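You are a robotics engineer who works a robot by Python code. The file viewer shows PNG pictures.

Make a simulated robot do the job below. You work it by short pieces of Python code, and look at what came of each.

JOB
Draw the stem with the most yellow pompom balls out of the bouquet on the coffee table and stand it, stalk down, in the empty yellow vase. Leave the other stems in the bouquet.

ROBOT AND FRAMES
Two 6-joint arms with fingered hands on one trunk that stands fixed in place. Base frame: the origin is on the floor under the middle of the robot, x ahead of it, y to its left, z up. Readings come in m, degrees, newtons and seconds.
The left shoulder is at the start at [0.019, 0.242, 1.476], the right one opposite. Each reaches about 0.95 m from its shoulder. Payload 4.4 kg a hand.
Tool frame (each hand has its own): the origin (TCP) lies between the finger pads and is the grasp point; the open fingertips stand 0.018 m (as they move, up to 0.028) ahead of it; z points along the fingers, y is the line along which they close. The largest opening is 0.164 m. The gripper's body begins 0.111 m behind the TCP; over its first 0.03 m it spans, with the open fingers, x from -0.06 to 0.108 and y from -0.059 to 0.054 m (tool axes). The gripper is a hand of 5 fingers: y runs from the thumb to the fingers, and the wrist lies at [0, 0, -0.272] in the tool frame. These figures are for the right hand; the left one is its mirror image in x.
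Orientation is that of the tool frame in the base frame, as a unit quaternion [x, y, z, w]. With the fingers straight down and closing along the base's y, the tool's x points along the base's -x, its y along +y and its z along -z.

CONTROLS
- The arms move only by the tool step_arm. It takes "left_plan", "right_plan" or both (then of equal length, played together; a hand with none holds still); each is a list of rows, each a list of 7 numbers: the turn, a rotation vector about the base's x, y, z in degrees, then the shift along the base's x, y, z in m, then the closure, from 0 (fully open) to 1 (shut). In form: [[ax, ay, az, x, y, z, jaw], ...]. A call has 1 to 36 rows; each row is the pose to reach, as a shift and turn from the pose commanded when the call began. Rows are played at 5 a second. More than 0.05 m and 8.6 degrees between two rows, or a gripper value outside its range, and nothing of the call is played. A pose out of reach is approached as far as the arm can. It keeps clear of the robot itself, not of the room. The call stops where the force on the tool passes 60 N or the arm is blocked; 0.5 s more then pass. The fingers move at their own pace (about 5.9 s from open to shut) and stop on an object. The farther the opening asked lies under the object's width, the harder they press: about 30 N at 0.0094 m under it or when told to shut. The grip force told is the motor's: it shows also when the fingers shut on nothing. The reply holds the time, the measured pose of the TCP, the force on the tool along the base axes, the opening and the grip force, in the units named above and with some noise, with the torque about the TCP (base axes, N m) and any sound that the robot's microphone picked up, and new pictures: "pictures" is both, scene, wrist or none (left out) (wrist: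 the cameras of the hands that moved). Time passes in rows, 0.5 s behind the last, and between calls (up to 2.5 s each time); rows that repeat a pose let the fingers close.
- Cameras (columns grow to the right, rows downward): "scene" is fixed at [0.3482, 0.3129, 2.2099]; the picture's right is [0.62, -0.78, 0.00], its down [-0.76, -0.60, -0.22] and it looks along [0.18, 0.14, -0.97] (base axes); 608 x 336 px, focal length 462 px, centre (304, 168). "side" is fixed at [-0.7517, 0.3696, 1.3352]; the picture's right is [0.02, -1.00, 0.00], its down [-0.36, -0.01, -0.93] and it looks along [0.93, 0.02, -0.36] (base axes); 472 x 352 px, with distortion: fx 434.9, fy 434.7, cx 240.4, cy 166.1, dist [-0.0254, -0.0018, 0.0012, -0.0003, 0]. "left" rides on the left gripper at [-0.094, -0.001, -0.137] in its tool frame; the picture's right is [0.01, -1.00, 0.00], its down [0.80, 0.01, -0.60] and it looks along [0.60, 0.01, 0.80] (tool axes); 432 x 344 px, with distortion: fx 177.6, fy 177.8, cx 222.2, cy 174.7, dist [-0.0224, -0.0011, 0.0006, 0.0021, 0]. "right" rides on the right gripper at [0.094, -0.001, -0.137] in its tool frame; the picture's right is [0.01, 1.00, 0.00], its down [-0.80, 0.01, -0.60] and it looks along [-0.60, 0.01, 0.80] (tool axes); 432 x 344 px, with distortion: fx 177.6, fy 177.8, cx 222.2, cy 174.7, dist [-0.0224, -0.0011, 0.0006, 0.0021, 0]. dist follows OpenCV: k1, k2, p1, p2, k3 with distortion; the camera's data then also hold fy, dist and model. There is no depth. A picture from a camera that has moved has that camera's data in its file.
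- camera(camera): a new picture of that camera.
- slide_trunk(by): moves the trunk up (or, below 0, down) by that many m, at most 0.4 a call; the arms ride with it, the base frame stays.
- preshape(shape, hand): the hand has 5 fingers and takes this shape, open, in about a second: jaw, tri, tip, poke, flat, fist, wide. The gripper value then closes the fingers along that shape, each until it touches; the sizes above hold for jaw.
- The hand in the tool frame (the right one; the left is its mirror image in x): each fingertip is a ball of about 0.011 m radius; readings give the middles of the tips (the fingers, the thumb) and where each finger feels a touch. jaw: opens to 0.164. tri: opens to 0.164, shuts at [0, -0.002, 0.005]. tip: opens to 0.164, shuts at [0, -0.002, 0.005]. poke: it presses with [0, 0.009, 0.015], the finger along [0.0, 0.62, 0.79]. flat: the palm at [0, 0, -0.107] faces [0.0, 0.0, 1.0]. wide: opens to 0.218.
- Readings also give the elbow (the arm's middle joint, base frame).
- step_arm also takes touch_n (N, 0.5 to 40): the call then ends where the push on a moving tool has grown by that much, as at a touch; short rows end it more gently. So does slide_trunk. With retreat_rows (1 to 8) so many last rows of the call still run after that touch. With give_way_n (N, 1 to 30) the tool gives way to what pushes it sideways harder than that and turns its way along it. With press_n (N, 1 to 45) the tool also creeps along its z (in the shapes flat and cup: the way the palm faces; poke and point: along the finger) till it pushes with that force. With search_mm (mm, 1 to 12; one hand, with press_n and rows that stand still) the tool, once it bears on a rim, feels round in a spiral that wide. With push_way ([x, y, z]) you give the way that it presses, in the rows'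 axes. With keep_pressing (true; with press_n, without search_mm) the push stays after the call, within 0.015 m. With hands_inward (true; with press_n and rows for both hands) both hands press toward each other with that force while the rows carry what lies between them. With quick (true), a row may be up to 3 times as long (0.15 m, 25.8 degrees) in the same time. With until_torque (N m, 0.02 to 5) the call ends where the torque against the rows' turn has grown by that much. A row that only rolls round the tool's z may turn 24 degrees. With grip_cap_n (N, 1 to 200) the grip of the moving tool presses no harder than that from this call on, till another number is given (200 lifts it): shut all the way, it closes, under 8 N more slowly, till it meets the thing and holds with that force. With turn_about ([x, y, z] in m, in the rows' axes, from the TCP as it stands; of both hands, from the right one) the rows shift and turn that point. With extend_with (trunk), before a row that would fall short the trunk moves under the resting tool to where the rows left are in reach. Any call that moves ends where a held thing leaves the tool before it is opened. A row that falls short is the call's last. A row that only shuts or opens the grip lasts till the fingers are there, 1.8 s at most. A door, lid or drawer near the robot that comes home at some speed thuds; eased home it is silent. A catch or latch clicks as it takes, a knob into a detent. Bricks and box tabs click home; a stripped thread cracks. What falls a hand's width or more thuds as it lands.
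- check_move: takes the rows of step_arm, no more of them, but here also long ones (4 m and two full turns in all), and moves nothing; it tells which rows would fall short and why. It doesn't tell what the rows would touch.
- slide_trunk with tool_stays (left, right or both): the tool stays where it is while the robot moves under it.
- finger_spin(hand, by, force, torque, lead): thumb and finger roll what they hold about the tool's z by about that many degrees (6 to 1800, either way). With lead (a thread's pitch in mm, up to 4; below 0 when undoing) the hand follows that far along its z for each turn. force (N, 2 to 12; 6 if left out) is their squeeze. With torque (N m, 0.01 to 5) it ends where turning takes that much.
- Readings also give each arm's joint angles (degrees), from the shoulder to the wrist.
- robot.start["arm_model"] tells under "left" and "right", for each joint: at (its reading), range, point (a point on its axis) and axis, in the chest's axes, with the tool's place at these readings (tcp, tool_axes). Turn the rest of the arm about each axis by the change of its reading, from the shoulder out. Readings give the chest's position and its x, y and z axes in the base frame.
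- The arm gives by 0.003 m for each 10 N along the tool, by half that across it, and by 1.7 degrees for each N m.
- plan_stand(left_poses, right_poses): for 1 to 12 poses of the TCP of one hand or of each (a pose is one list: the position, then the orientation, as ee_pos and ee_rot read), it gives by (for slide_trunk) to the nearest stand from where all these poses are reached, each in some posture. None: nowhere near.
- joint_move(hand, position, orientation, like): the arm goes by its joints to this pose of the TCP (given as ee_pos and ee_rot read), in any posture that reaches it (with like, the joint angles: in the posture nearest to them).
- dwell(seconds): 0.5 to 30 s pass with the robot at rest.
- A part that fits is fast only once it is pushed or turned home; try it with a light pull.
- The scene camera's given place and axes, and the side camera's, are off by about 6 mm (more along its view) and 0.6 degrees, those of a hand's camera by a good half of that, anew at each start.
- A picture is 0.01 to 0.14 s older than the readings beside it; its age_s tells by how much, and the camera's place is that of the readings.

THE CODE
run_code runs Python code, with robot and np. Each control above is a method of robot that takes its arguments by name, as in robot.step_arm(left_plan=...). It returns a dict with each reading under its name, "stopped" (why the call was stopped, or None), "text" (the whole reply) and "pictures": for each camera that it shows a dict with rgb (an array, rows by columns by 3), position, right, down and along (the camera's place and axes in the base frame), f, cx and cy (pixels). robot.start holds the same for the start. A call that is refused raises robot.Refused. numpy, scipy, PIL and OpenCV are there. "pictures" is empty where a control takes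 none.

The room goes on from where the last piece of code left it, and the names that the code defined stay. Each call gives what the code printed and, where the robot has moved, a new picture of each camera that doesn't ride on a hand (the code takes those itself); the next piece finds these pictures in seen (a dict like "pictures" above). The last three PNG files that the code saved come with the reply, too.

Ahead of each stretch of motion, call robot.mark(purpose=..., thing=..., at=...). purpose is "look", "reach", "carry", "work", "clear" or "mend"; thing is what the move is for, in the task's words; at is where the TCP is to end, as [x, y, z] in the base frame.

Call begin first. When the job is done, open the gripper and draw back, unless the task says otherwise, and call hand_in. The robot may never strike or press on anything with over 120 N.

Request:
begin()

```text
The code runs in /workdir/runs/start0.
time: 0.0
left_ee_pos: [0.3306, 0.4208, 1.1335]
left_ee_rot: [-0.001, 1.0, 0.003, 0.003]
left_contact_force: [0.3, -0.2, -0.4]
left_wrist_torque: [0.01, -0.02, 0.0]
left_grip_width: 0.1641
left_finger_force: 0.0
left_shape: jaw
left_fingertips: [[-0.0433, 0.0925, 0.0056], [-0.014, 0.0927, 0.0065], [0.0139, 0.0931, 0.0056], [0.0423, 0.0931, 0.0061], [0.0001, -0.097, 0.0029]]
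left_joint angles: [-2.3, 70.1, 0.0, 121.6, -107.7, 98.0, -60.7]
left_elbow: [0.0414, 0.5744, 1.3556]
right_ee_pos: [0.6153, 0.0433, 1.2327]
right_ee_rot: [0.004, 1.0, -0.003, -0.001]
right_contact_force: [-0.2, 1.0, 0.2]
right_wrist_torque: [-0.02, -0.02, 0.03]
right_grip_width: 0.164
right_finger_force: 0.1
right_shape: jaw
right_fingertips: [[0.0428, 0.0929, 0.007], [0.0143, 0.0925, 0.0071], [-0.0136, 0.0929, 0.0074], [-0.0429, 0.0934, 0.0065], [0.0004, -0.0956, 0.0035]]
right_joint angles: [78.6, -10.7, 0.0, 38.4, 9.6, -111.2, -58.6]
right_elbow: [0.3514, -0.0886, 1.4163]
trunk travel left (down, up): [-0.728, 0.014]
chest position: [-0.0094, -0.0262, 1.4786]
chest axes: [[1.0, -0.0002, 0.0071], [0.0001, 0.9998, 0.0175], [-0.0071, -0.0175, 0.9998]]
at 0 s; pictures: scene, side
```

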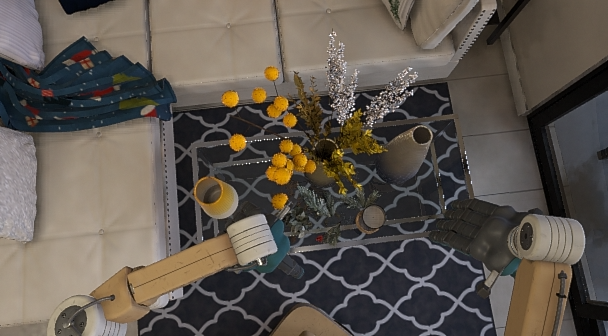

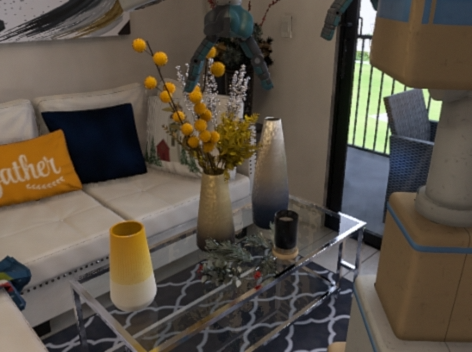

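```python
from PIL import Image
import cv2, json
print(robot.start.keys())
print({k:v for k,v in robot.start.items() if k not in ('pictures','text')})
P0={}
for c in ['scene','side','left','right']:
    r=robot.camera(camera=c)
    p=r['pictures'][c]; P0[c]=p
    print(c,{k:v for k,v in p.items() if k!='rgb'})
def save(rgb,name,box=None,s=3):
    im=Image.fromarray(np.asarray(rgb).astype(np.uint8))
    if box: im=im.crop(box)
    im=im.resize((int(im.width*s),int(im.height*s)),Image.BICUBIC); im.save(name)
save(P0['scene']['rgb'],'a.png',(180,20,450,260),5)
save(P0['side']['rgb'],'b.png',(90,20,320,320),4)
save(np.hstack([P0['left']['rgb'],P0['right']['rgb']]),'c.png',None,2)
```

```text
dict_keys(['stopped', 'text', 'time', 'left_ee_pos', 'left_ee_rot', 'left_contact_force', 'left_wrist_torque', 'left_grip_width', 'left_finger_force', 'left_shape', 'left_fingertips', 'left_joint angles', 'left_elbow', 'right_ee_pos', 'right_ee_rot', 'right_contact_force', 'right_wrist_torque', 'right_grip_width', 'right_finger_force', 'right_shape', 'right_fingertips', 'right_joint angles', 'right_elbow', 'trunk travel left (down, up)', 'chest position', 'chest axes', 'pictures', 'arm_model'])
{'stopped': None, 'time': 0.0, 'left_ee_pos': [0.3306, 0.4208, 1.1335], 'left_ee_rot': [-0.001, 1.0, 0.003, 0.003], 'left_contact_force': [0.3, -0.2, -0.4], 'left_wrist_torque': [0.01, -0.02, 0.0], 'left_grip_width': 0.1641, 'left_finger_force': 0.0, 'left_shape': 'jaw', 'left_fingertips': [[-0.0433, 0.0925, 0.0056], [-0.014, 0.0927, 0.0065], [0.0139, 0.0931, 0.0056], [0.0423, 0.0931, 0.0061], [0.0001, -0.097, 0.0029]], 'left_joint angles': [-2.3, 70.1, 0.0, 121.6, -107.7, 98.0, -60.7], 'left_elbow': [0.0414, 0.5744, 1.3556], 'right_ee_pos': [0.6153, 0.0433, 1.2327], 'right_ee_rot': [0.004, 1.0,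 -0.003, -0.001], 'right_contact_force': [-0.2, 1.0, 0.2], 'right_wrist_torque': [-0.02, -0.02, 0.03], 'right_grip_width': 0.164, 'right_finger_force': 0.1, 'right_shape': 'jaw', 'right_fingertips': [[0.0428, 0.0929, 0.007], [0.0143, 0.0925, 0.0071], [-0.0136, 0.0929, 0.0074], [-0.0429, 0.0934, 0.0065], [0.0004, -0.0956, 0.0035]], 'right_joint angles': [78.6, -10.7, 0.0, 38.4, 9.6, -111.2, -58.6], 'right_elbow': [0.3514, -0.0886, 1.4163], 'trunk travel left (down, up)': [-0.728, 0.014], 'chest position': [-0.0094, -0.0262, 1.4786], 'chest axes': [[1.0, -0.0002, 0.0071], [0.0001, 0.9998, 0.0175], [-0.0071, -0.0175, 0.9998]], 'arm_model': {'left': {'at': [-2.32, 70.14, 0.0, 121.6, -107.69, 98.0, -60.67], 'range': [[-66.0, 170.0], [-23.0, 147.0], [0.0, 0.0], [2.0, 144.0], [-164.0, 164.0], [-115.0, 115.0], [-172.0, 172.0]], 'point': [[0.03, 0.1962, -0.005], [0.0291, 0.2682, -0.0062], [0.0262, 0.3673, -0.044], [0.0504, 0.5989, -0.1334], [0.1562, 0.5735, -0.1281], [0.3481, 0.4669, -0.0953], [0.3478, 0.4654, -0.1503]], 'axis': [[-0.0019, -0.9604, -0.2787], [0.9989, 0.0113, -0.0457], [0.0, 0.0, 0.0], [-0.0386, -0.3564, -0.9335], [-0.8648, 0.4799, -0.1474], [0.4886, 0.8721, -0.0276], [0.0063, 0.0282, 0.9996]], 'slides': [False, False, False, False, False, False, False], 'tcp': [0.3464, 0.4593, -0.3672], 'tool_axes': [[-1.0, -0.0012, 0.0063], [-0.0014, 0.9996, -0.0282], [-0.0063, -0.0282, -0.9996]]}, 'right': {'at': [78.65, -10.71, 0.0, 38.43, 9.65, -111.25, -58.55], 'range': [[-66.0, 170.0], [-23.0, 147.0], [0.0, 0.0], [2.0, 144.0], [-164.0, 164.0], [-115.0, 115.0], [-172.0, 172.0]], 'point': [[0.03, -0.1446, 0.001], [0.051, -0.2112, 0.0183], [0.1427, -0.1698, -0.0153], [0.3629, -0.0638, -0.0652], [0.4585, -0.0119, -0.0593], [0.6368, 0.0982, 0.0138], [0.6359, 0.0959, -0.0411]], 'axis':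 [[0.0021, -0.95, 0.3122], [-0.2031, -0.3061, -0.9301], [0.0, 0.0, 0.0], [0.46, -0.8684, 0.1853], [0.8034, 0.4959, 0.3295], [0.5169, -0.8556, 0.0276], [-0.0156, -0.0416, -0.999]], 'slides': [False, False, False, False, False, False, False], 'tcp': [0.6325, 0.0868, -0.2579], 'tool_axes': [[-0.9999, 0.0062, 0.0154], [0.0056, 0.9991, -0.0417], [-0.0156, -0.0416, -0.999]]}}}
scene {'position': array([0.3482, 0.3129, 2.2099]), 'right': array([ 0.6201, -0.7845,  0.    ]), 'down': array([-0.7645, -0.6043, -0.2242]), 'along': array([ 0.1759,  0.1391, -0.9745]), 'f': 461.6, 'cx': 304.0, 'cy': 168.0, 'age_s': 0.113}
side {'position': array([-0.7517,  0.3696,  1.3352]), 'right': array([ 0.0235, -0.9997,  0.    ]), 'down': array([-0.3649, -0.0086, -0.931 ]), 'along': array([ 0.9307,  0.0219, -0.365 ]), 'f': 434.9, 'cx': 240.4, 'cy': 166.1, 'fy': 434.7, 'dist': array([-0.0254, -0.0018,  0.0012, -0.0003,  0.    ]), 'model': 'radial', 'age_s': 0.092}
left {'position': array([0.4235, 0.4191, 1.2706]), 'right': array([-0.011 , -0.9999, -0.0082]), 'down': array([-0.8051,  0.004 ,  0.5931]), 'along': array([-0.593 ,  0.0131, -0.8051]), 'f': 177.6, 'cx': 222.2, 'cy': 174.7, 'fy': 177.8, 'dist': array([-0.0224, -0.0011,  0.0006,  0.0021,  0.    ]), 'model': 'radial', 'age_s': 0.099}
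right {'position': array([0.5225, 0.0439, 1.3691]), 'right': array([-0.0071,  1.    , -0.0066]), 'down': array([0.8016, 0.0096, 0.5977]), 'along': array([ 0.5977, -0.0011, -0.8017]), 'f': 177.6, 'cx': 222.2, 'cy': 174.7, 'fy': 177.8, 'dist': array([-0.0224, -0.0011,  0.0006,  0.0021,  0.    ]), 'model': 'radial', 'age_s': 0.102}
at 0 s; pictures: a.png, b.png, c.png
```

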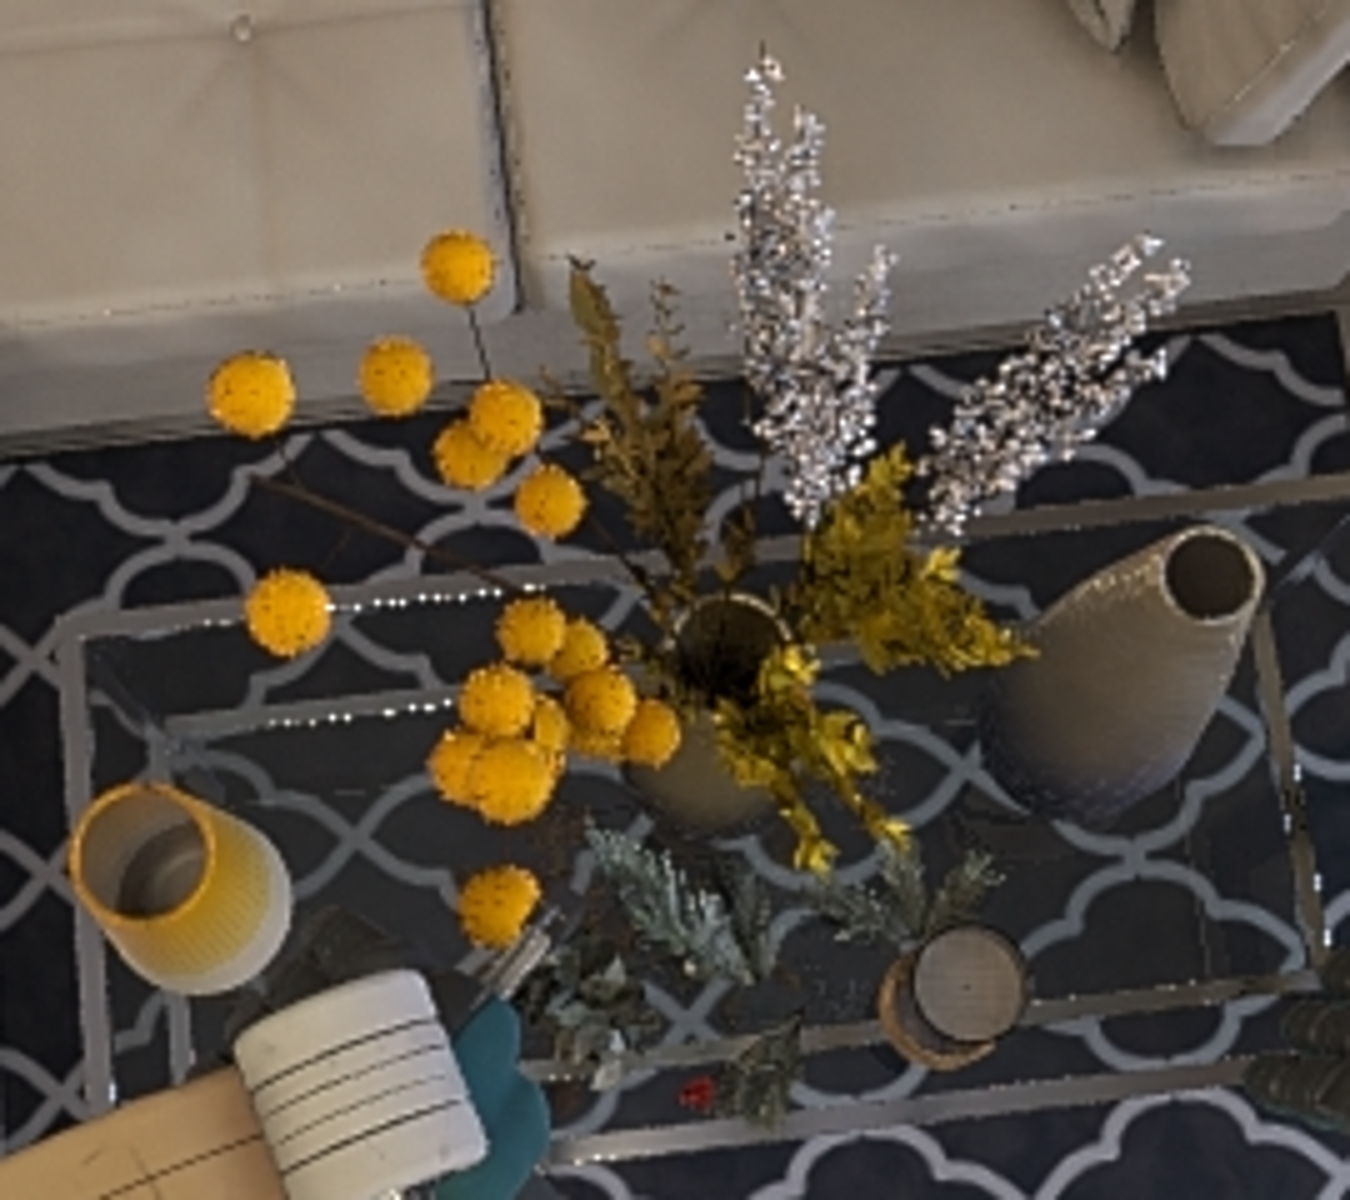

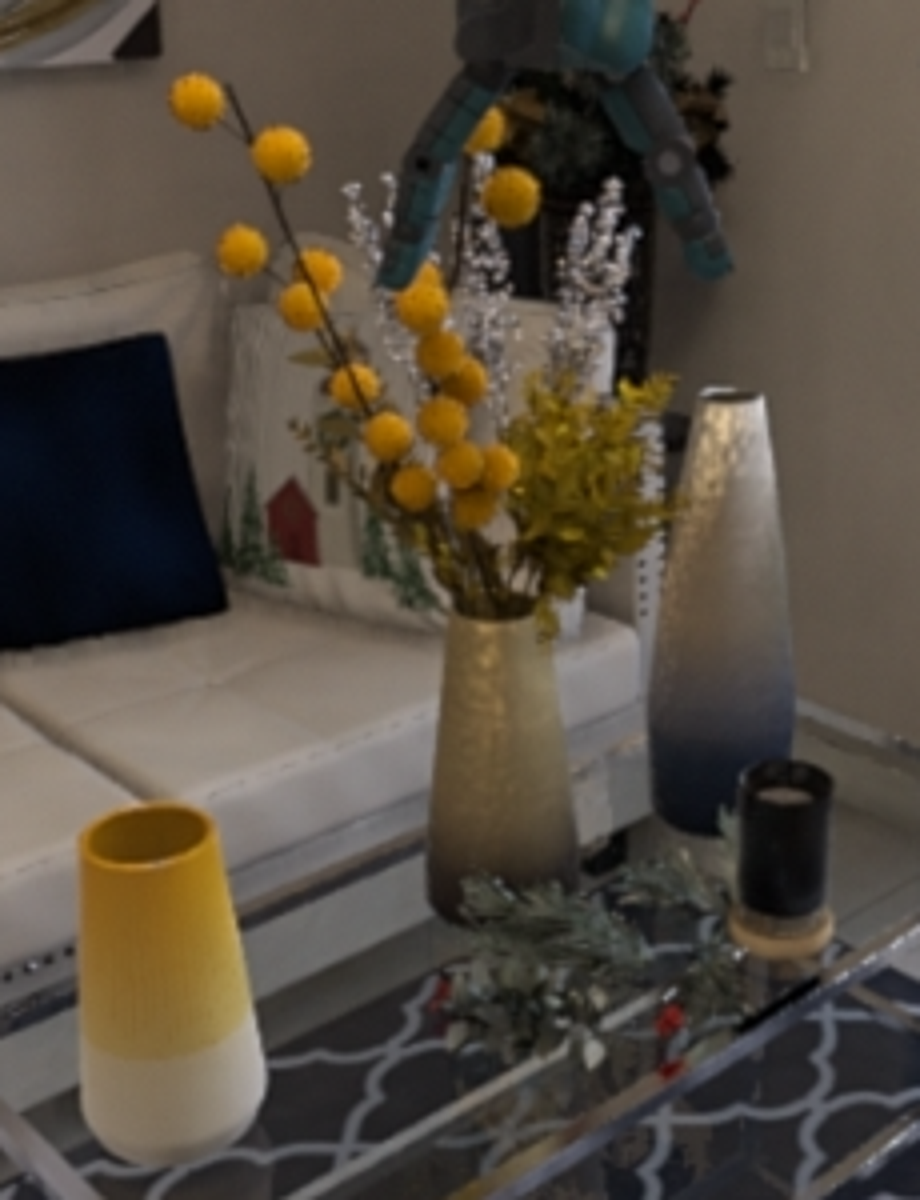

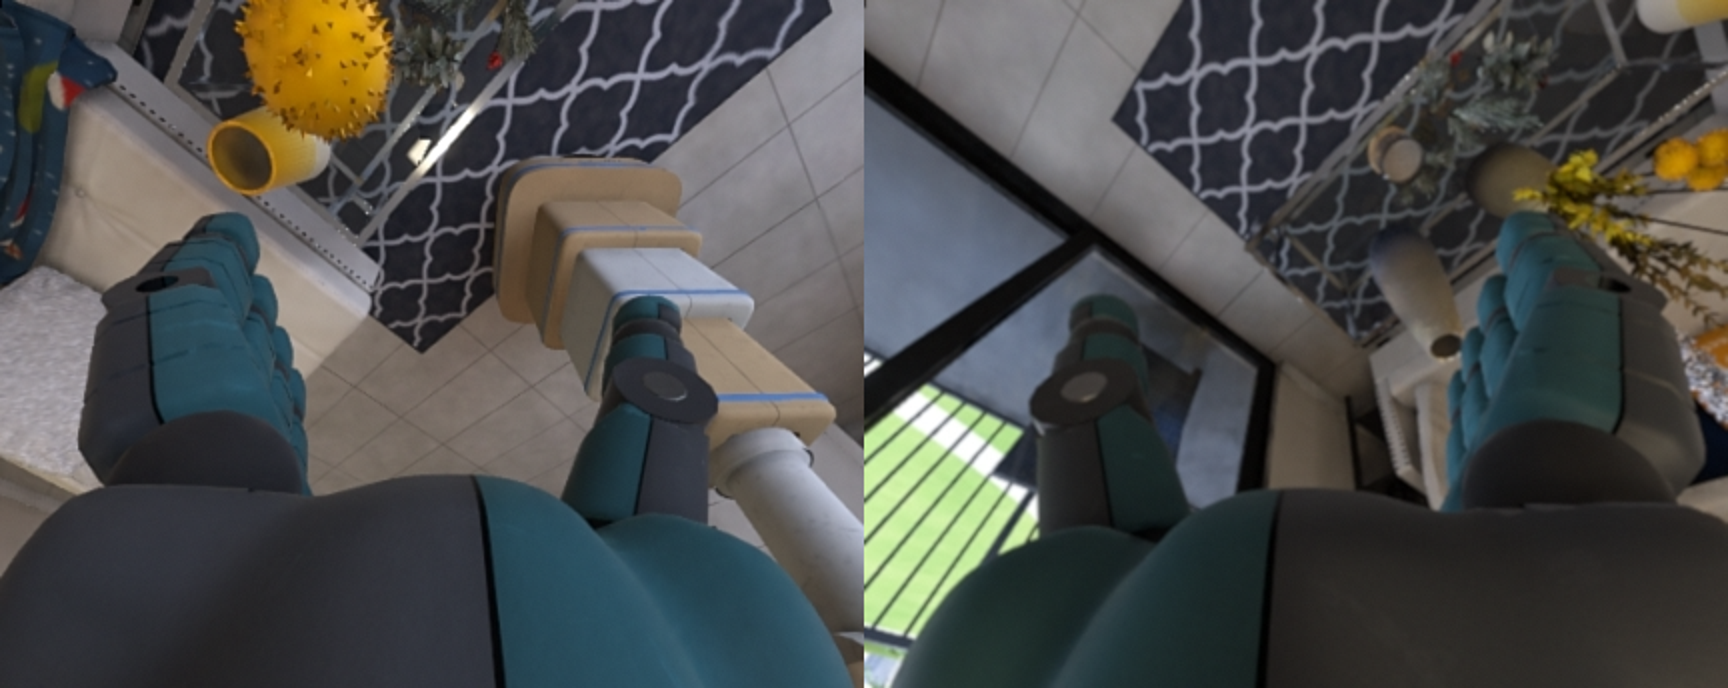

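```python
def avg(c,n=12):
    a=[];
    for i in range(n):
        r=robot.camera(camera=c); p=r['pictures'][c]; a.append(p['rgb'].astype(float))
    p=dict(p); p['rgb']=np.mean(a,0); p['t']=r.get('time'); return p
A={c:avg(c) for c in ['scene','side']}
print(A['side']['t'])
def gam(x,g=0.7): return 255*(np.clip(x,0,255)/255.)**g
from PIL import ImageDraw
def grid(rgb,name,box,s,step=10,pts=None):
    im=Image.fromarray(np.clip(rgb,0,255).astype(np.uint8)).crop(box)
    im=im.resize((int(im.width*s),int(im.height*s)),Image.LANCZOS)
    d=ImageDraw.Draw(im)
    for x in range((box[0]//step+1)*step,box[2],step):
        X=(x-box[0]+.5)*s; d.line([(X,0),(X,8)],fill=(0,255,255)); d.text((X-8,10),str(x),fill=(0,255,255))
    for y in range((box[1]//step+1)*step,box[3],step):
        Y=(y-box[1]+.5)*s; d.line([(0,Y),(8,Y)],fill=(0,255,255)); d.text((10,Y-5),str(y),fill=(0,255,255))
    if pts is not None:
        for k,(u,v) in (pts.items() if isinstance(pts,dict) else enumerate(pts)):
            X=(u-box[0]+.5)*s;Y=(v-box[1]+.5)*s
            d.ellipse([X-3,Y-3,X+3,Y+3],outline=(255,0,0)); d.text((X+4,Y-4),str(k),fill=(255,0,0))
    im.save(name)
grid(gam(A['scene']['rgb']),'a.png',(210,55,350,220),8)
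grid(gam(A['side']['rgb']),'b.png',(120,30,260,190),8)
```

```text
None
at 0 s; pictures: a.png, b.png
```

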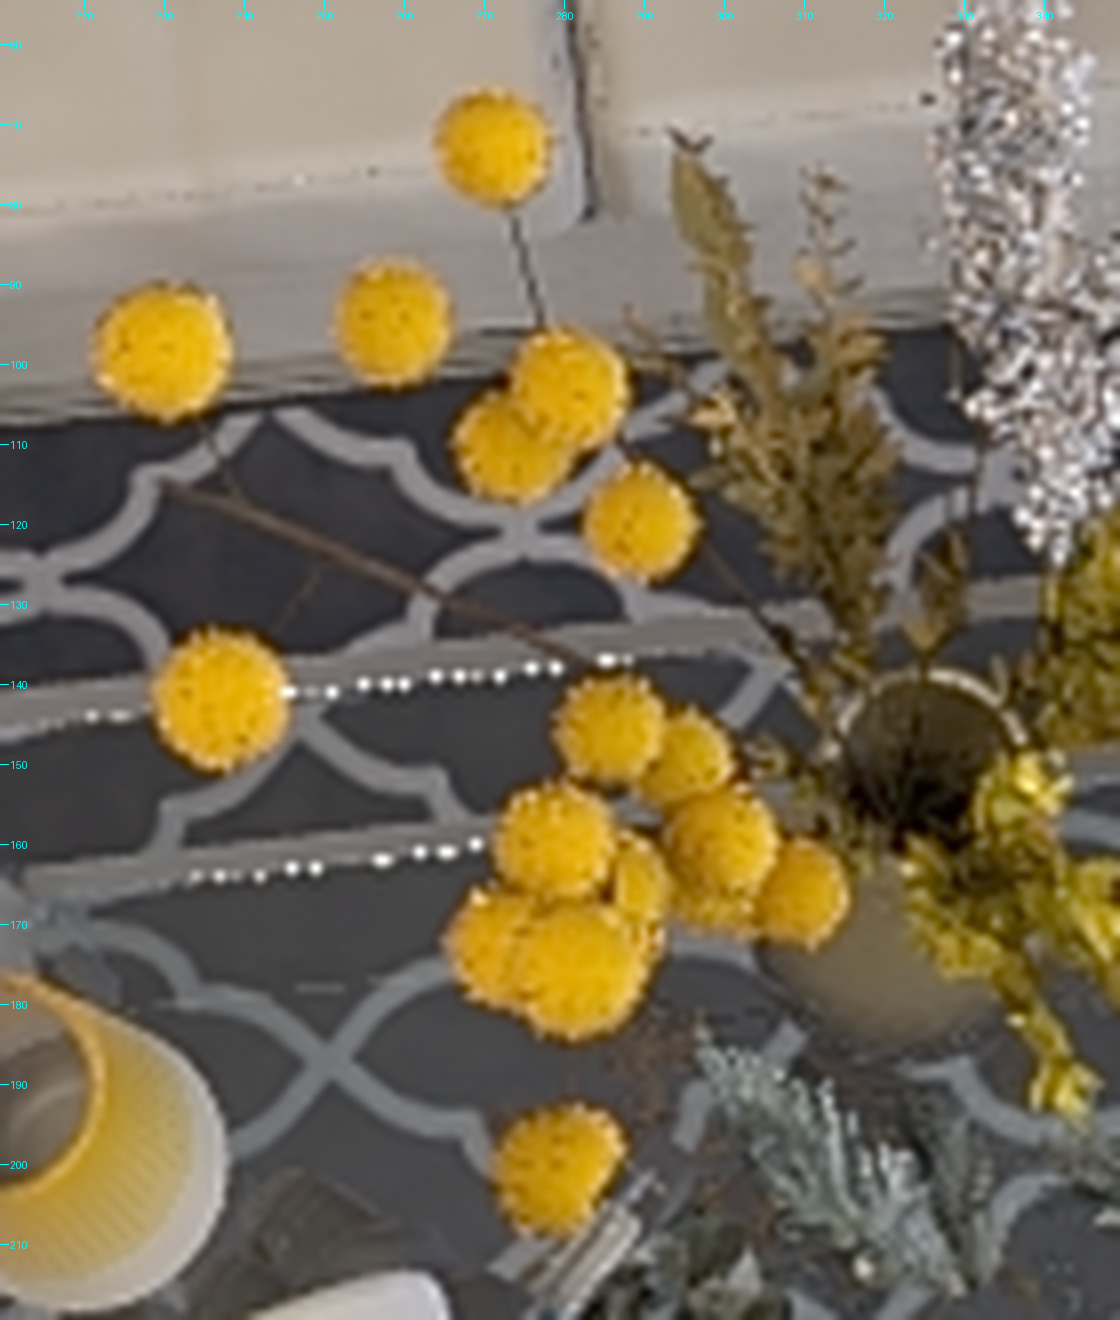

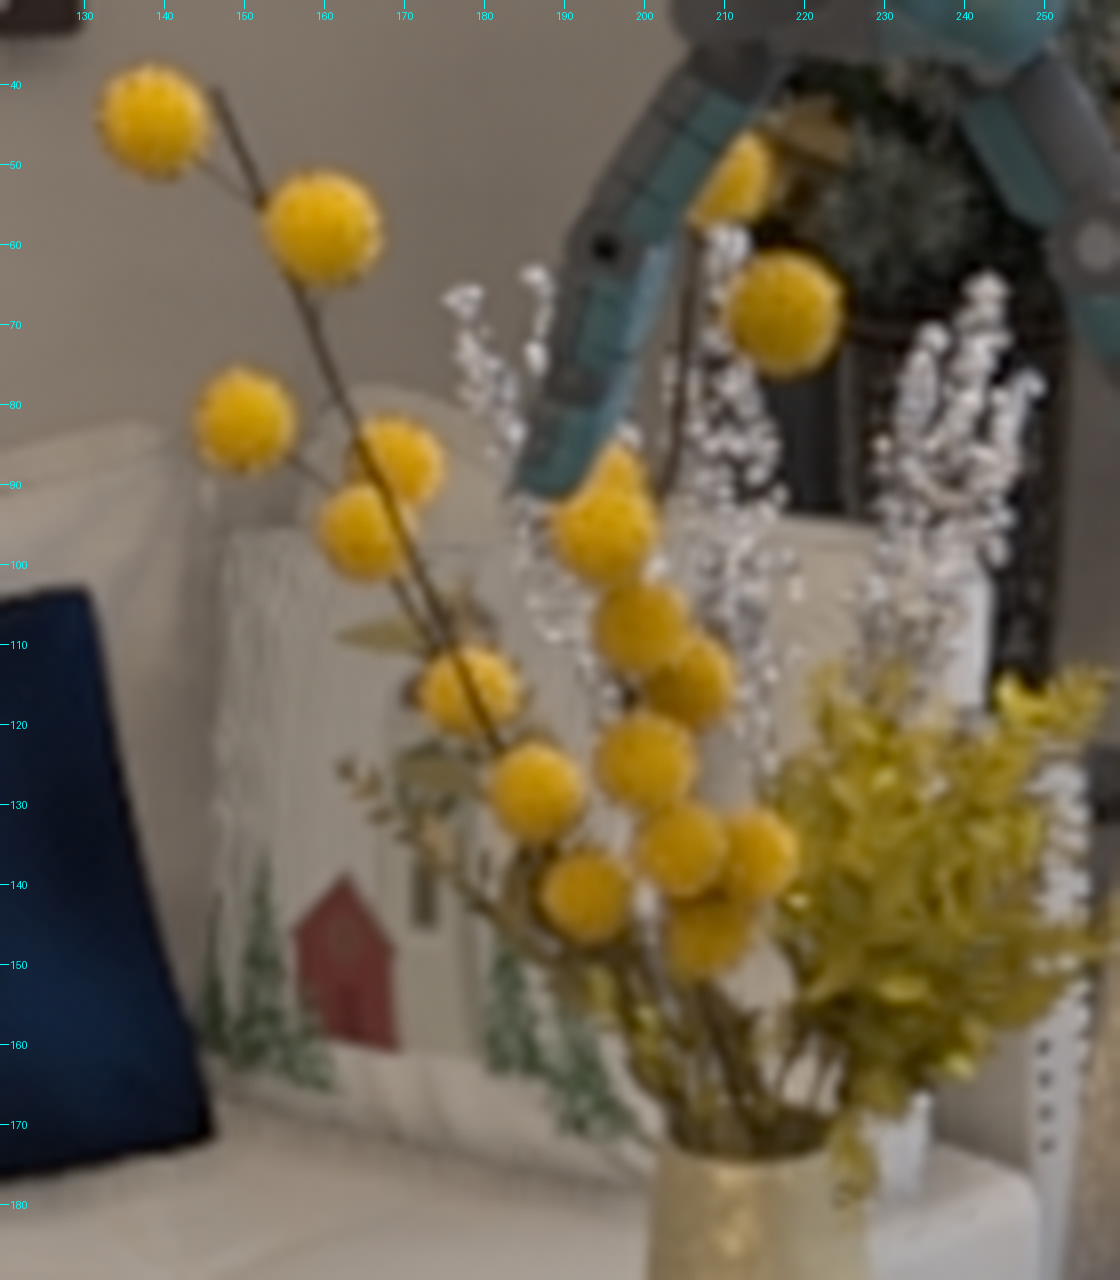

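```python
def K(p): return np.array([[p['f'],0,p['cx']],[0,p.get('fy',p['f']),p['cy']],[0,0,1.]])
def Rm(p): return np.array([p['right'],p['down'],p['along']])
def ray(p,uv):
    x=cv2.undistortPoints(np.array([[uv]],float),K(p),np.array(p.get('dist',np.zeros(5)),float))[0,0]
    d=Rm(p).T@np.array([x[0],x[1],1]); return np.array(p['position']),d/np.linalg.norm(d)
def proj(p,X):
    X=np.atleast_2d(X); c=(X-p['position'])@Rm(p).T
    uv,_=cv2.projectPoints(c,np.zeros(3),np.zeros(3),K(p),np.array(p.get('dist',np.zeros(5)),float))
    return uv[:,0]
def tri(*obs):
    M=np.zeros((3,3));b=np.zeros(3);rs=[]
    for p,uv in obs:
        o,d=ray(p,uv);Q=np.eye(3)-np.outer(d,d);M+=Q;b+=Q@o;rs.append((o,Q))
    X=np.linalg.solve(M,b);return X,[np.linalg.norm(Q@(X-o)) for o,Q in rs]
def sgap(p,uv,q,uw):
    o,d=ray(p,uv);o2,d2=ray(q,uw);n=np.cross(d,d2);n/=np.linalg.norm(n);return (o2-o)@n
def onz(p,uv,z):
    o,d=ray(p,uv);return o+d*(z-o[2])/d[2]
S={1:(229.8,98.3),2:(237,141.7),3:(271,72.8),4:(258.7,94.7),5:(280.5,103),6:(273.3,110.3),7:(289.3,119.6),8:(285.7,145.5),9:(294.7,149.3),10:(278.7,159.5),11:(299.5,159.5),12:(309,166),13:(298.5,165),14:(286.5,164.5),15:(272.5,172.7),16:(281.3,175.8),17:(279.3,200.5),18:(285.5,171)}
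D={1:(138.5,44.5),2:(159.7,58),3:(150,82),4:(168.7,87.5),5:(165.3,95.8),6:(178,115.7),7:(186.5,128.5),8:(192.7,141.3),9:(209.5,52),10:(217.3,68.5),11:(193.5,91),12:(194.7,96),13:(199.5,107.5),14:(205,114.5),15:(200,124.5),16:(204.5,135.5),17:(213.3,136.3),18:(207.7,146)}
sc,sd=A['scene'],A['side']
np.set_printoptions(precision=3,suppress=True)
for i,u in S.items():
    print('s',i)
    for j,v in D.items():
        g=sgap(sc,u,sd,v)
        if abs(g)<0.025: print('    d',j,round(g*1000,1),tri((sc,u),(sd,v))[0])
print('yellow rim',tri((sc,(208.3,189.7)),(sd,(126.7,228.3))),sgap(sc,(208.3,189.7),sd,(126.7,228.3)))
print('bouq rim',tri((sc,(325.5,150)),(sd,(213.5,171.5))),sgap(sc,(325.5,150),sd,(213.5,171.5)))
print('tall rim',tri((sc,(422,134.3)),(sd,(272.5,118.3))),sgap(sc,(422,134.3),sd,(272.5,118.3)))
```

```text
s 1
    d 1 -4.6 [0.553 0.697 1.203]
s 2
    d 2 -2.8 [0.488 0.624 1.173]
    d 3 -15.9 [0.496 0.652 1.103]
s 3
    d 2 12.8 [0.679 0.671 1.15 ]
    d 3 -1.3 [0.705 0.708 1.066]
s 4
    d 2 10.7 [0.613 0.657 1.159]
    d 3 -2.8 [0.633 0.69  1.079]
s 5
    d 4 -1.1 [0.656 0.636 1.057]
    d 5 -7.1 [0.664 0.648 1.027]
s 6
    d 4 4.7 [0.627 0.634 1.063]
    d 5 -1.1 [0.634 0.645 1.034]
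s 7
    d 6 -0.2 [0.658 0.612 0.962]
s 8
    d 7 1.2 [0.598 0.576 0.935]
    d 11 5.4 [0.573 0.548 1.063]
    d 12 11.3 [0.576 0.548 1.047]
s 9
    d 8 -0.9 [0.615 0.559 0.886]
    d 9 12.5 [0.555 0.497 1.183]
    d 11 -19.3 [0.579 0.536 1.06 ]
    d 12 -13.7 [0.583 0.536 1.044]
    d 13 5.9 [0.591 0.533 1.007]
    d 15 15.1 [0.602 0.54  0.949]
s 10
    d 7 -4.6 [0.551 0.566 0.949]
    d 8 20.5 [0.558 0.562 0.906]
    d 11 0.0 [0.531 0.54  1.071]
    d 12 5.7 [0.534 0.54  1.056]
s 11
    d 9 -10.0 [0.543 0.485 1.183]
    d 10 18.7 [0.552 0.478 1.136]
    d 13 -20.3 [0.575 0.519 1.009]
    d 14 -0.6 [0.58  0.512 0.987]
    d 15 -12.5 [0.586 0.524 0.951]
    d 16 6.1 [0.594 0.521 0.913]
    d 18 20.8 [0.601 0.519 0.876]
s 12
    d 10 -8.8 [0.554 0.465 1.134]
    d 17 1.4 [0.597 0.49  0.91 ]
    d 18 -13.4 [0.603 0.503 0.873]
s 13
    d 9 -15.3 [0.531 0.481 1.184]
    d 10 12.9 [0.54  0.474 1.138]
    d 14 -7.1 [0.566 0.507 0.99 ]
    d 15 -19.0 [0.571 0.519 0.955]
    d 16 -0.8 [0.579 0.516 0.918]
    d 18 13.6 [0.585 0.514 0.881]
s 14
    d 8 -6.4 [0.56  0.549 0.904]
    d 9 7.7 [0.515 0.491 1.188]
    d 11 -23.5 [0.533 0.528 1.069]
    d 12 -18.1 [0.536 0.528 1.054]
    d 13 0.7 [0.542 0.525 1.019]
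    d 14 20.2 [0.546 0.519 0.997]
    d 15 9.2 [0.551 0.531 0.963]
s 15
    d 7 -10.8 [0.509 0.557 0.961]
    d 8 13.2 [0.515 0.552 0.92 ]
    d 9 22.8 [0.48  0.495 1.193]
    d 11 -5.7 [0.494 0.532 1.079]
    d 12 -0.3 [0.496 0.532 1.064]
    d 13 18.4 [0.501 0.529 1.03 ]
s 16
    d 8 -12.5 [0.523 0.541 0.915]
    d 9 2.6 [0.486 0.486 1.191]
    d 12 -23.2 [0.503 0.521 1.061]
    d 13 -5.1 [0.508 0.518 1.026]
    d 14 13.8 [0.512 0.512 1.006]
    d 15 3.0 [0.516 0.523 0.973]
    d 16 21.0 [0.521 0.52  0.937]
s 17
    d 10 0.4 [0.443 0.461 1.152]
    d 14 -19.5 [0.455 0.489 1.018]
    d 16 -14.4 [0.461 0.496 0.954]
    d 17 11.3 [0.461 0.483 0.953]
    d 18 -1.7 [0.464 0.494 0.921]
s 18
    d 8 -14.7 [0.542 0.542 0.909]
    d 9 1.1 [0.501 0.487 1.189]
    d 13 -7.0 [0.526 0.519 1.022]
    d 14 12.2 [0.529 0.513 1.001]
    d 15 1.1 [0.534 0.525 0.967]
    d 16 19.4 [0.54  0.521 0.931]
yellow rim (array([0.366, 0.732, 0.697]), [np.float64(0.0006274847397130572), np.float64(0.000627484739713117)]) 0.0012549694794262776
bouq rim (array([0.705, 0.503, 0.742]), [np.float64(0.0016227327527717657), np.float64(0.0016227327527718668)]) 0.003245465505543637
tall rim (array([0.884, 0.286, 0.894]), [np.float64(0.0026406124657352434), np.float64(0.0026406124657352413)]) 0.005281224931470489
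at 0 s; pictures: none, as the robot has not moved
```

```python
A['left']=avg('left');A['right']=avg('right')
pairs={1:1,2:2,3:3,4:3,5:4,6:5,7:6,8:7,9:8,10:11,11:14,12:17,13:16,14:13,15:12,16:9,17:10,18:15}
B={i:tri((sc,S[i]),(sd,D[j]))[0] for i,j in pairs.items()}
pr={i:proj(A['right'],X)[0] for i,X in B.items()}
print(pr); print(proj(A['left'],B[17]),proj(A['left'],np.array([0.366,0.732,0.697])))
grid(gam(A['right']['rgb']),'a.png',(290,0,432,190),7,pts=pr)
grid(gam(A['left']['rgb']),'b.png',(80,0,240,120),7,pts={17:proj(A['left'],B[17])[0],'v':proj(A['left'],np.array([0.366,0.732,0.697]))[0]})
grid(gam(A['side']['rgb']),'c.png',(95,140,255,325),7)
```

```text
{1: array([375.188, 161.457]), 2: array([353.073, 147.108]), 3: array([530.321, 161.698]), 4: array([562.078, 134.004]), 5: array([518.135, 138.411]), 6: array([517.605, 123.745]), 7: array([460.035, 121.07 ]), 8: array([453.859,  91.128]), 9: array([423.89,  93.32]), 10: array([543.441,  68.349]), 11: array([456.406,  86.554]), 12: array([410.227,  86.632]), 13: array([428.071,  79.479]), 14: array([494.99 ,  68.507]), 15: array([550.704,  42.473]), 16: array([521.786,  88.979]), 17: array([535.737,  36.251]), 18: array([468.208,  60.124])}
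[[139.811  -0.258]] [[115.419  72.79 ]]
at 0 s; pictures: a.png, b.png, c.png
```

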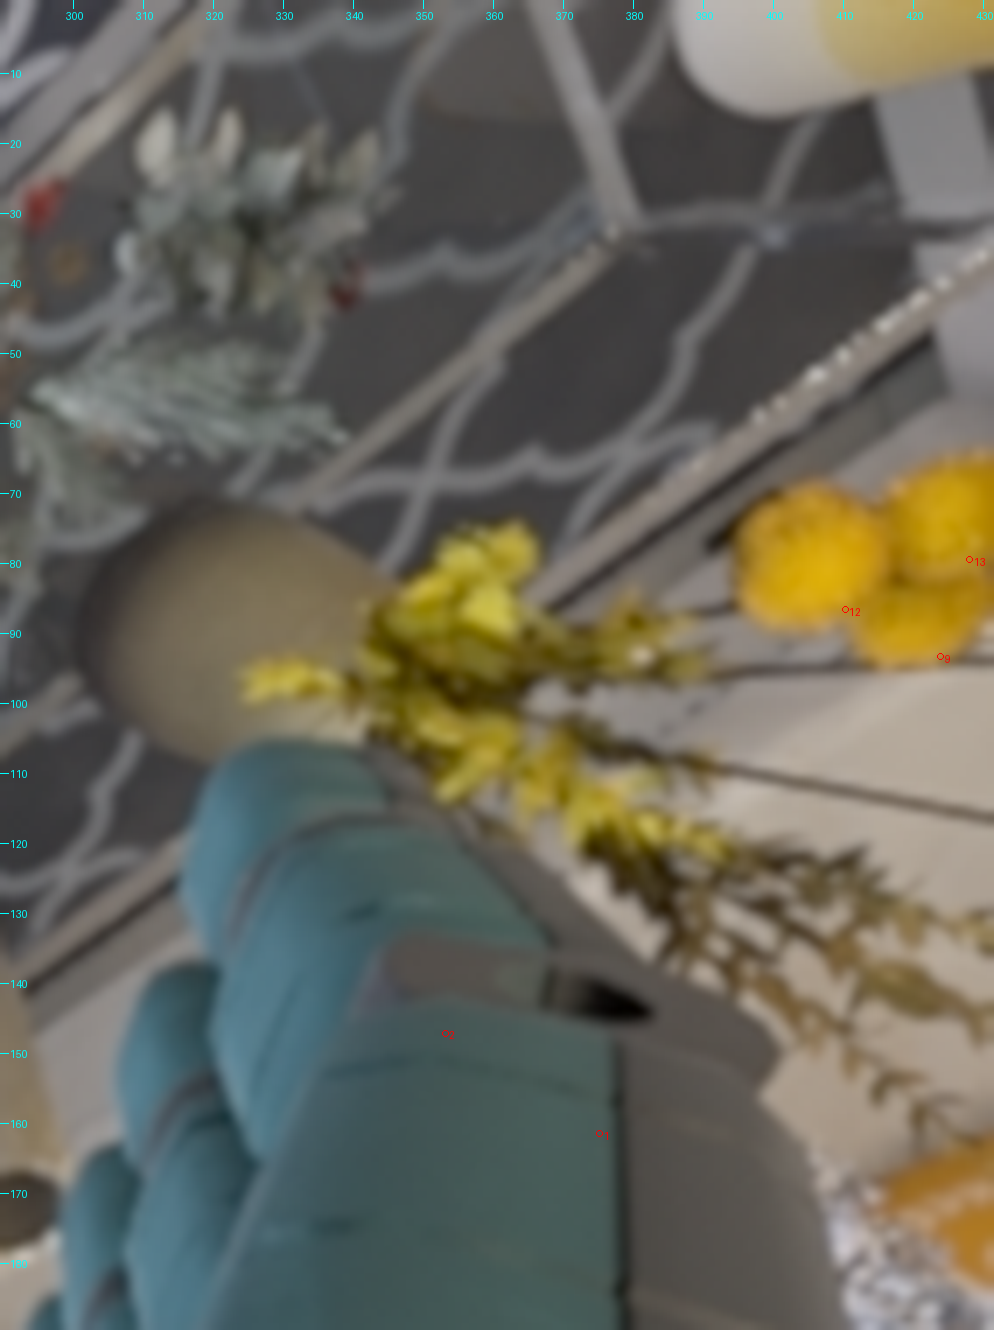

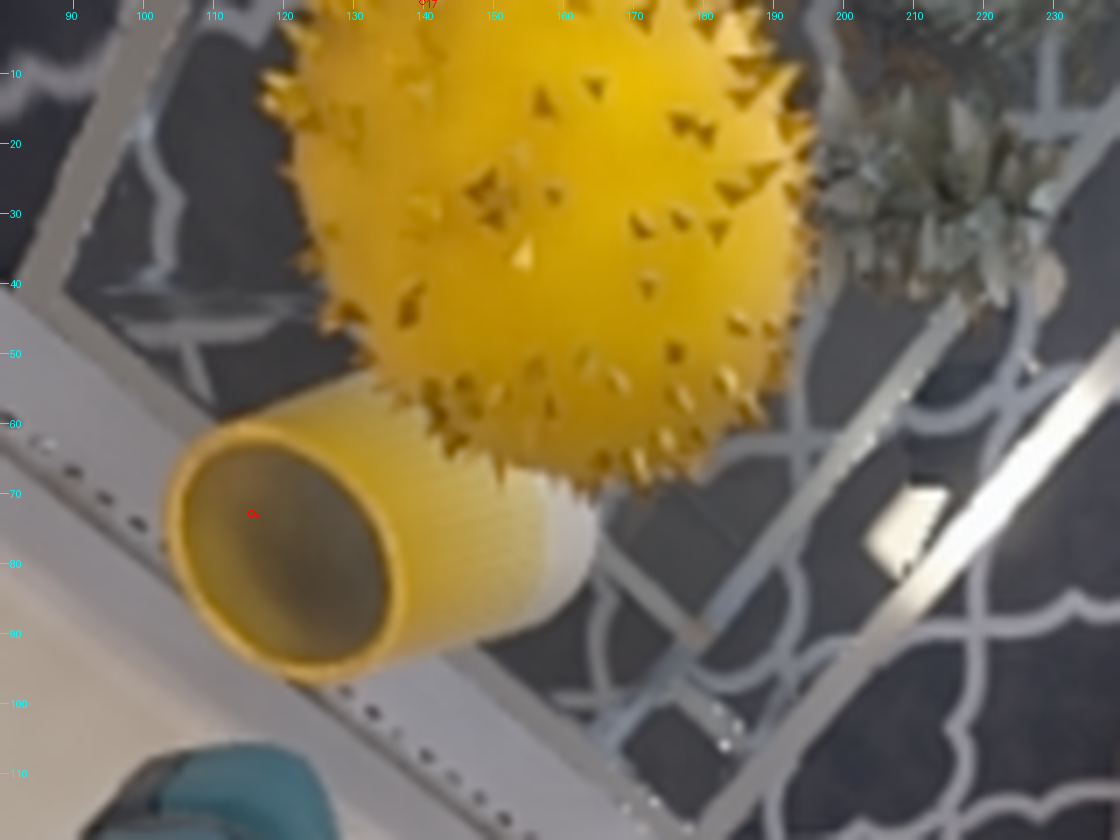

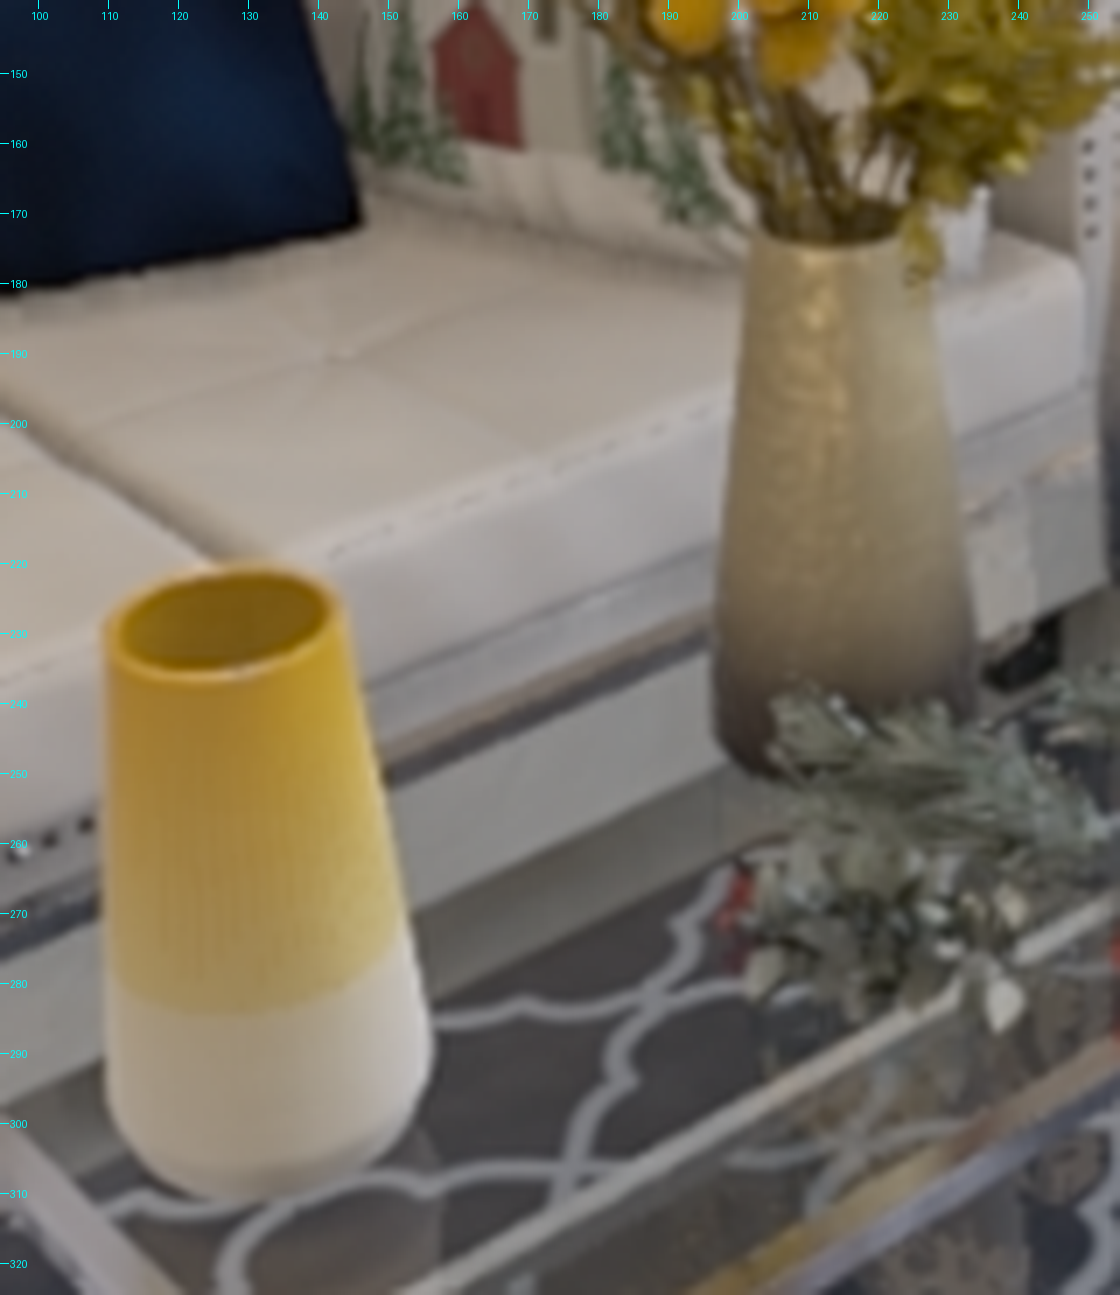

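```python
from scipy.spatial.transform import Rotation as Ro, Slerp
from scipy.optimize import least_squares
am=robot.start['arm_model']['left']
q0=np.array(am['at']);AX=np.array(am['axis']);PT=np.array(am['point']);RG=np.array(am['range'])
CP=np.array(robot.start['chest position']);CA=np.array(robot.start['chest axes']).T
TA=np.array(am['tool_axes']).T
def fk(q,dz=0,full=False):
    R=np.eye(3);t=np.zeros(3);pts=[]
    for i in range(7):
        pts.append(R@PT[i]+t)
        if i==2: continue
        Ri=Ro.from_rotvec(AX[i]/np.linalg.norm(AX[i])*np.radians(q[i]-q0[i])).as_matrix()
        t=R@(PT[i]-Ri@PT[i])+t;R=R@Ri
    c=CP+[0,0,dz]
    p=CA@(R@np.array(am['tcp'])+t)+c;Rt=CA@R@TA
    if full: return p,Rt,np.array(pts)@CA.T+c
    return p,Rt
print(fk(q0,0,True))
idx=[0,1,3,4,5,6]
def ik(p,R,qi,dz=0):
    def f(x):
        q=np.zeros(7);q[idx]=x;pp,RR=fk(q,dz)
        return np.r_[pp-p,0.3*Ro.from_matrix(RR@R.T).as_rotvec()]
    s=least_squares(f,np.clip(np.array(qi)[idx],RG[idx,0]+.01,RG[idx,1]-.01),bounds=(RG[idx,0],RG[idx,1]),max_nfev=60)
    q=np.zeros(7);q[idx]=s.x;return q,np.linalg.norm(s.fun)
def graspR(u,az):
    u=np.array(u)/np.linalg.norm(u)
    h=np.array([np.cos(np.radians(az)),np.sin(np.radians(az)),0]);z=h-np.array([0,0,1])*(h@u)/u[2];z/=np.linalg.norm(z)
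    x=-u;return np.c_[x,np.cross(z,x),z]
u=np.array([-0.41,0.0,0.91]);u/=np.linalg.norm(u)
G=np.array([0.49,0.5,1.115])
for dz in [0,-0.15,-0.3]:
  for az in [-60,-30,0,20,40,60]:
    R=graspR(u,az);print('dz',dz,'az',az)
    q=np.array([0,40,0,90,0,0,0.])
    for nm,p,RR in [('pre',G-0.12*R[:,2],R),('g',G,R),('up',G+0.36*u,R),('over',np.array([.36,.725,1.46]),graspR([0,0,1],az+20)),('in',np.array([.36,.725,1.18]),graspR([0,0,1],az+20))]:
        q,e=ik(p,RR,q,dz);print('   ',nm,q.round(0),round(e,3))
```

```text
(array([0.34 , 0.439, 1.122]), array([[-1.   , -0.001,  0.001],
       [-0.001,  1.   , -0.011],
       [-0.001, -0.011, -1.   ]]), array([[0.021, 0.17 , 1.477],
       [0.02 , 0.242, 1.477],
       [0.017, 0.342, 1.441],
       [0.042, 0.575, 1.356],
       [0.148, 0.549, 1.362],
       [0.339, 0.442, 1.394],
       [0.34 , 0.442, 1.339]]))
dz 0 az -60
    pre [ 17.  52.   0.  10. -33. 113. 128.] 0.085
    g [ 25.  46.   0.  10. -38. 111. 129.] 0.033
    up [-54. 111.   0.  79.  46. 105. 116.] 0.022
    over [-20.  93.   0.  36.  16. 100. 172.] 0.006
    in [  7.  65.   0.  10. -22. 107. 155.] 0.039
dz 0 az -30
    pre [  8.  41.   0.  10. -10. 107. 125.] 0.003
    g [  1.  40.   0.  46.  -8.  79. 128.] 0.0
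    up [-66. 109.   0. 102.  71. 100.  93.] 0.057
    over [-66. 108.   0.  55.  69.  88. 146.] 0.073
    in [-32.  69.   0.  62.  23.  61. 139.] 0.0
dz 0 az 0
    pre [-22.  28.   0.  69.  16.  66. 107.] 0.0
    g [-12.  30.   0.  72.  18.  52. 105.] 0.0
    up [-66. 106.   0. 130.  94.  99.  66.] 0.049
    over [-66. 109.   0.  94. 113.  81.  94.] 0.141
    in [-46.  70.   0.  95.  87.  43.  79.] 0.0
dz 0 az 20
    pre [-25.  14.   0.  83.  28.  55.  88.] 0.0
    g [-14.  21.   0.  82.  39.  45.  81.] 0.0
    up [-64. 112.   0. 144. 113. 111.  55.] 0.022
    over [-45. 111.   0. 122. 157.  92.  50.] 0.122
    in [-39.  63.   0. 107. 121.  51.  39.] 0.0
dz 0 az 40
    pre [-22.  -2.   0.  89.  41.  52.  65.] 0.0
    g [-10.  11.   0.  87.  60.  48.  55.] 0.0
    up [-32.  53.   0. 144. 111.  71.  18.] 0.049
    over [-22.  93.   0. 127. 164. 100.  19.] 0.079
    in [-26.  50.   0. 110. 132.  68.  13.] 0.0
dz 0 az 60
    pre [-11. -13.   0.  87.  55.  62.  43.] 0.0
    g [-2.  3.  0. 86. 75. 62. 36.] 0.0
    up [ -5.  11.   0. 144. 105.  68. -23.] 0.043
    over [ -1.  79.   0. 122. 164. 114.  -8.] 0.032
    in [-11.  40.   0. 103. 129.  85.   0.] 0.0
dz -0.15 az -60
    pre [ 17.  60.   0.  20. -23. 115. 142.] 0.028
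    g [ 12.  57.   0.  46. -20.  96. 147.] 0.0
    up [-31. 111.   0.  63.  44. 108. 144.] 0.075
    over [-66. 116.   0.  27.  70. 112. 172.] 0.026
    in [ 11.  76.   0.  10. -18. 113. 168.] 0.003
dz -0.15 az -30
    pre [-23.  57.   0.  71.  14.  74. 126.] 0.0
    g [-14.  57.   0.  81.  11.  57. 127.] 0.0
    up [-49. 111.   0.  87.  71. 100. 113.] 0.149
    over [-64. 113.   0.  26.  70.  96. 172.] 0.099
    in [-66. 102.   0.  74.  69.  76. 127.] 0.013
dz -0.15 az 0
    pre [-36.  43.   0. 103.  39.  49.  92.] 0.0
    g [-22.  46.   0. 102.  49.  36.  86.] 0.0
    up [-46. 110.   0. 144. 111. 104.  50.] 0.142
    over [-60. 113.   0.  27.  67.  78. 172.] 0.202
    in [-66. 103.   0. 102. 112.  72.  85.] 0.054
dz -0.15 az 20
    pre [-35.  22.   0. 115.  51.  38.  66.] 0.0
    g [-20.  33.   0. 111.  76.  34.  48.] 0.0
    up [-39. 113.   0. 144. 128. 110.  49.] 0.115
    over [-11. 100.   0. 122. 164.  92.  17.] 0.19
    in [-62. 111.   0. 118. 146.  86.  65.] 0.04
dz -0.15 az 40
    pre [-28.  -5.   0. 120.  57.  33.  40.] 0.0
    g [-13.  17.   0. 115.  91.  43.  19.] 0.0
    up [-23. 124.   0. 144. 164. 115.  53.] 0.102
    over [ 19.  80.   0. 122. 164. 110. -24.] 0.131
    in [-40.  97.   0. 125. 164.  91.  37.] 0.008
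dz -0.15 az 60
    pre [-14. -23.   0. 115.  59.  46.  20.] 0.001
    g [ -2.   5.   0. 112.  92.  59.   5.] 0.0
    up [ 34.  37.   0. 144. 125. 107. -52.] 0.067
    over [ 26.  80.   0. 113. 164. 115. -31.] 0.063
    in [-11.  65.   0. 120. 153. 104.  -3.] 0.0
dz -0.3 az -60
    pre [ 13.  72.   0.  36.  -9. 108. 156.] 0.0
    g [  4.  74.   0.  66.  -3.  83. 154.] 0.0
    up [ -4. 115.   0.  50.  36. 104. 172.] 0.07
    over [-48. 117.   0.  23.  63. 105. 172.] 0.117
    in [-24.  96.   0.  37.  21. 100. 172.] 0.007
dz -0.3 az -30
    pre [-47.  91.   0.  92.  54.  78. 109.] 0.0
    g [-29.  88.   0.  98.  52.  57. 110.] 0.0
    up [ -3. 112.   0.  49.  36.  89. 172.] 0.173
    over [-45. 116.   0.  20.  61.  89. 172.] 0.139
    in [-66. 109.   0.  51.  69.  90. 150.] 0.079
dz -0.3 az 0
    pre [-54.  86.   0. 125.  86.  72.  69.] 0.0
    g [-32.  83.   0. 121.  97.  53.  63.] 0.0
    up [ 13. 111.   0. 144. 164.  86.  27.] 0.195
    over [ 63. 111.   0.  56.  89. -81.  79.] 0.125
    in [ 19.  89.   0.   2. 161. -90.   1.] 0.214
dz -0.3 az 20
    pre [-38.  48.   0. 139.  98.  49.  31.] 0.0
    g [-20.  61.   0. 130. 119.  52.  24.] 0.0
    up [ 17. 100.   0. 144. 164.  94.  13.] 0.151
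    over [ 75.  67.   0. 100. 164. 115. -74.] 0.202
    in [-40. 111.   0. 123. 161.  93.  46.] 0.133
dz -0.3 az 40
    pre [-22.  -3.   0. 143. 106.  32. -16.] 0.0
    g [ -5.  34.   0. 133. 125.  59.  -9.] 0.0
    up [ 52.  67.   0. 144. 164. 115. -40.] 0.089
    over [ 65.  73.   0. 102. 164. 113. -65.] 0.12
    in [-18.  92.   0. 127. 164. 102.  14.] 0.088
dz -0.3 az 60
    pre [ -2. -23.   0. 133.  84.  43. -20.] 0.017
    g [  9.  14.   0. 128. 112.  71. -23.] 0.0
    up [ 60.  42.   0. 143. 130. 115. -71.] 0.049
    over [ 57.  79.   0. 102. 164. 114. -58.] 0.04
    in [  2.  79.   0. 122. 164. 115. -10.] 0.038
at 0 s; pictures: none, as the robot has not moved
```

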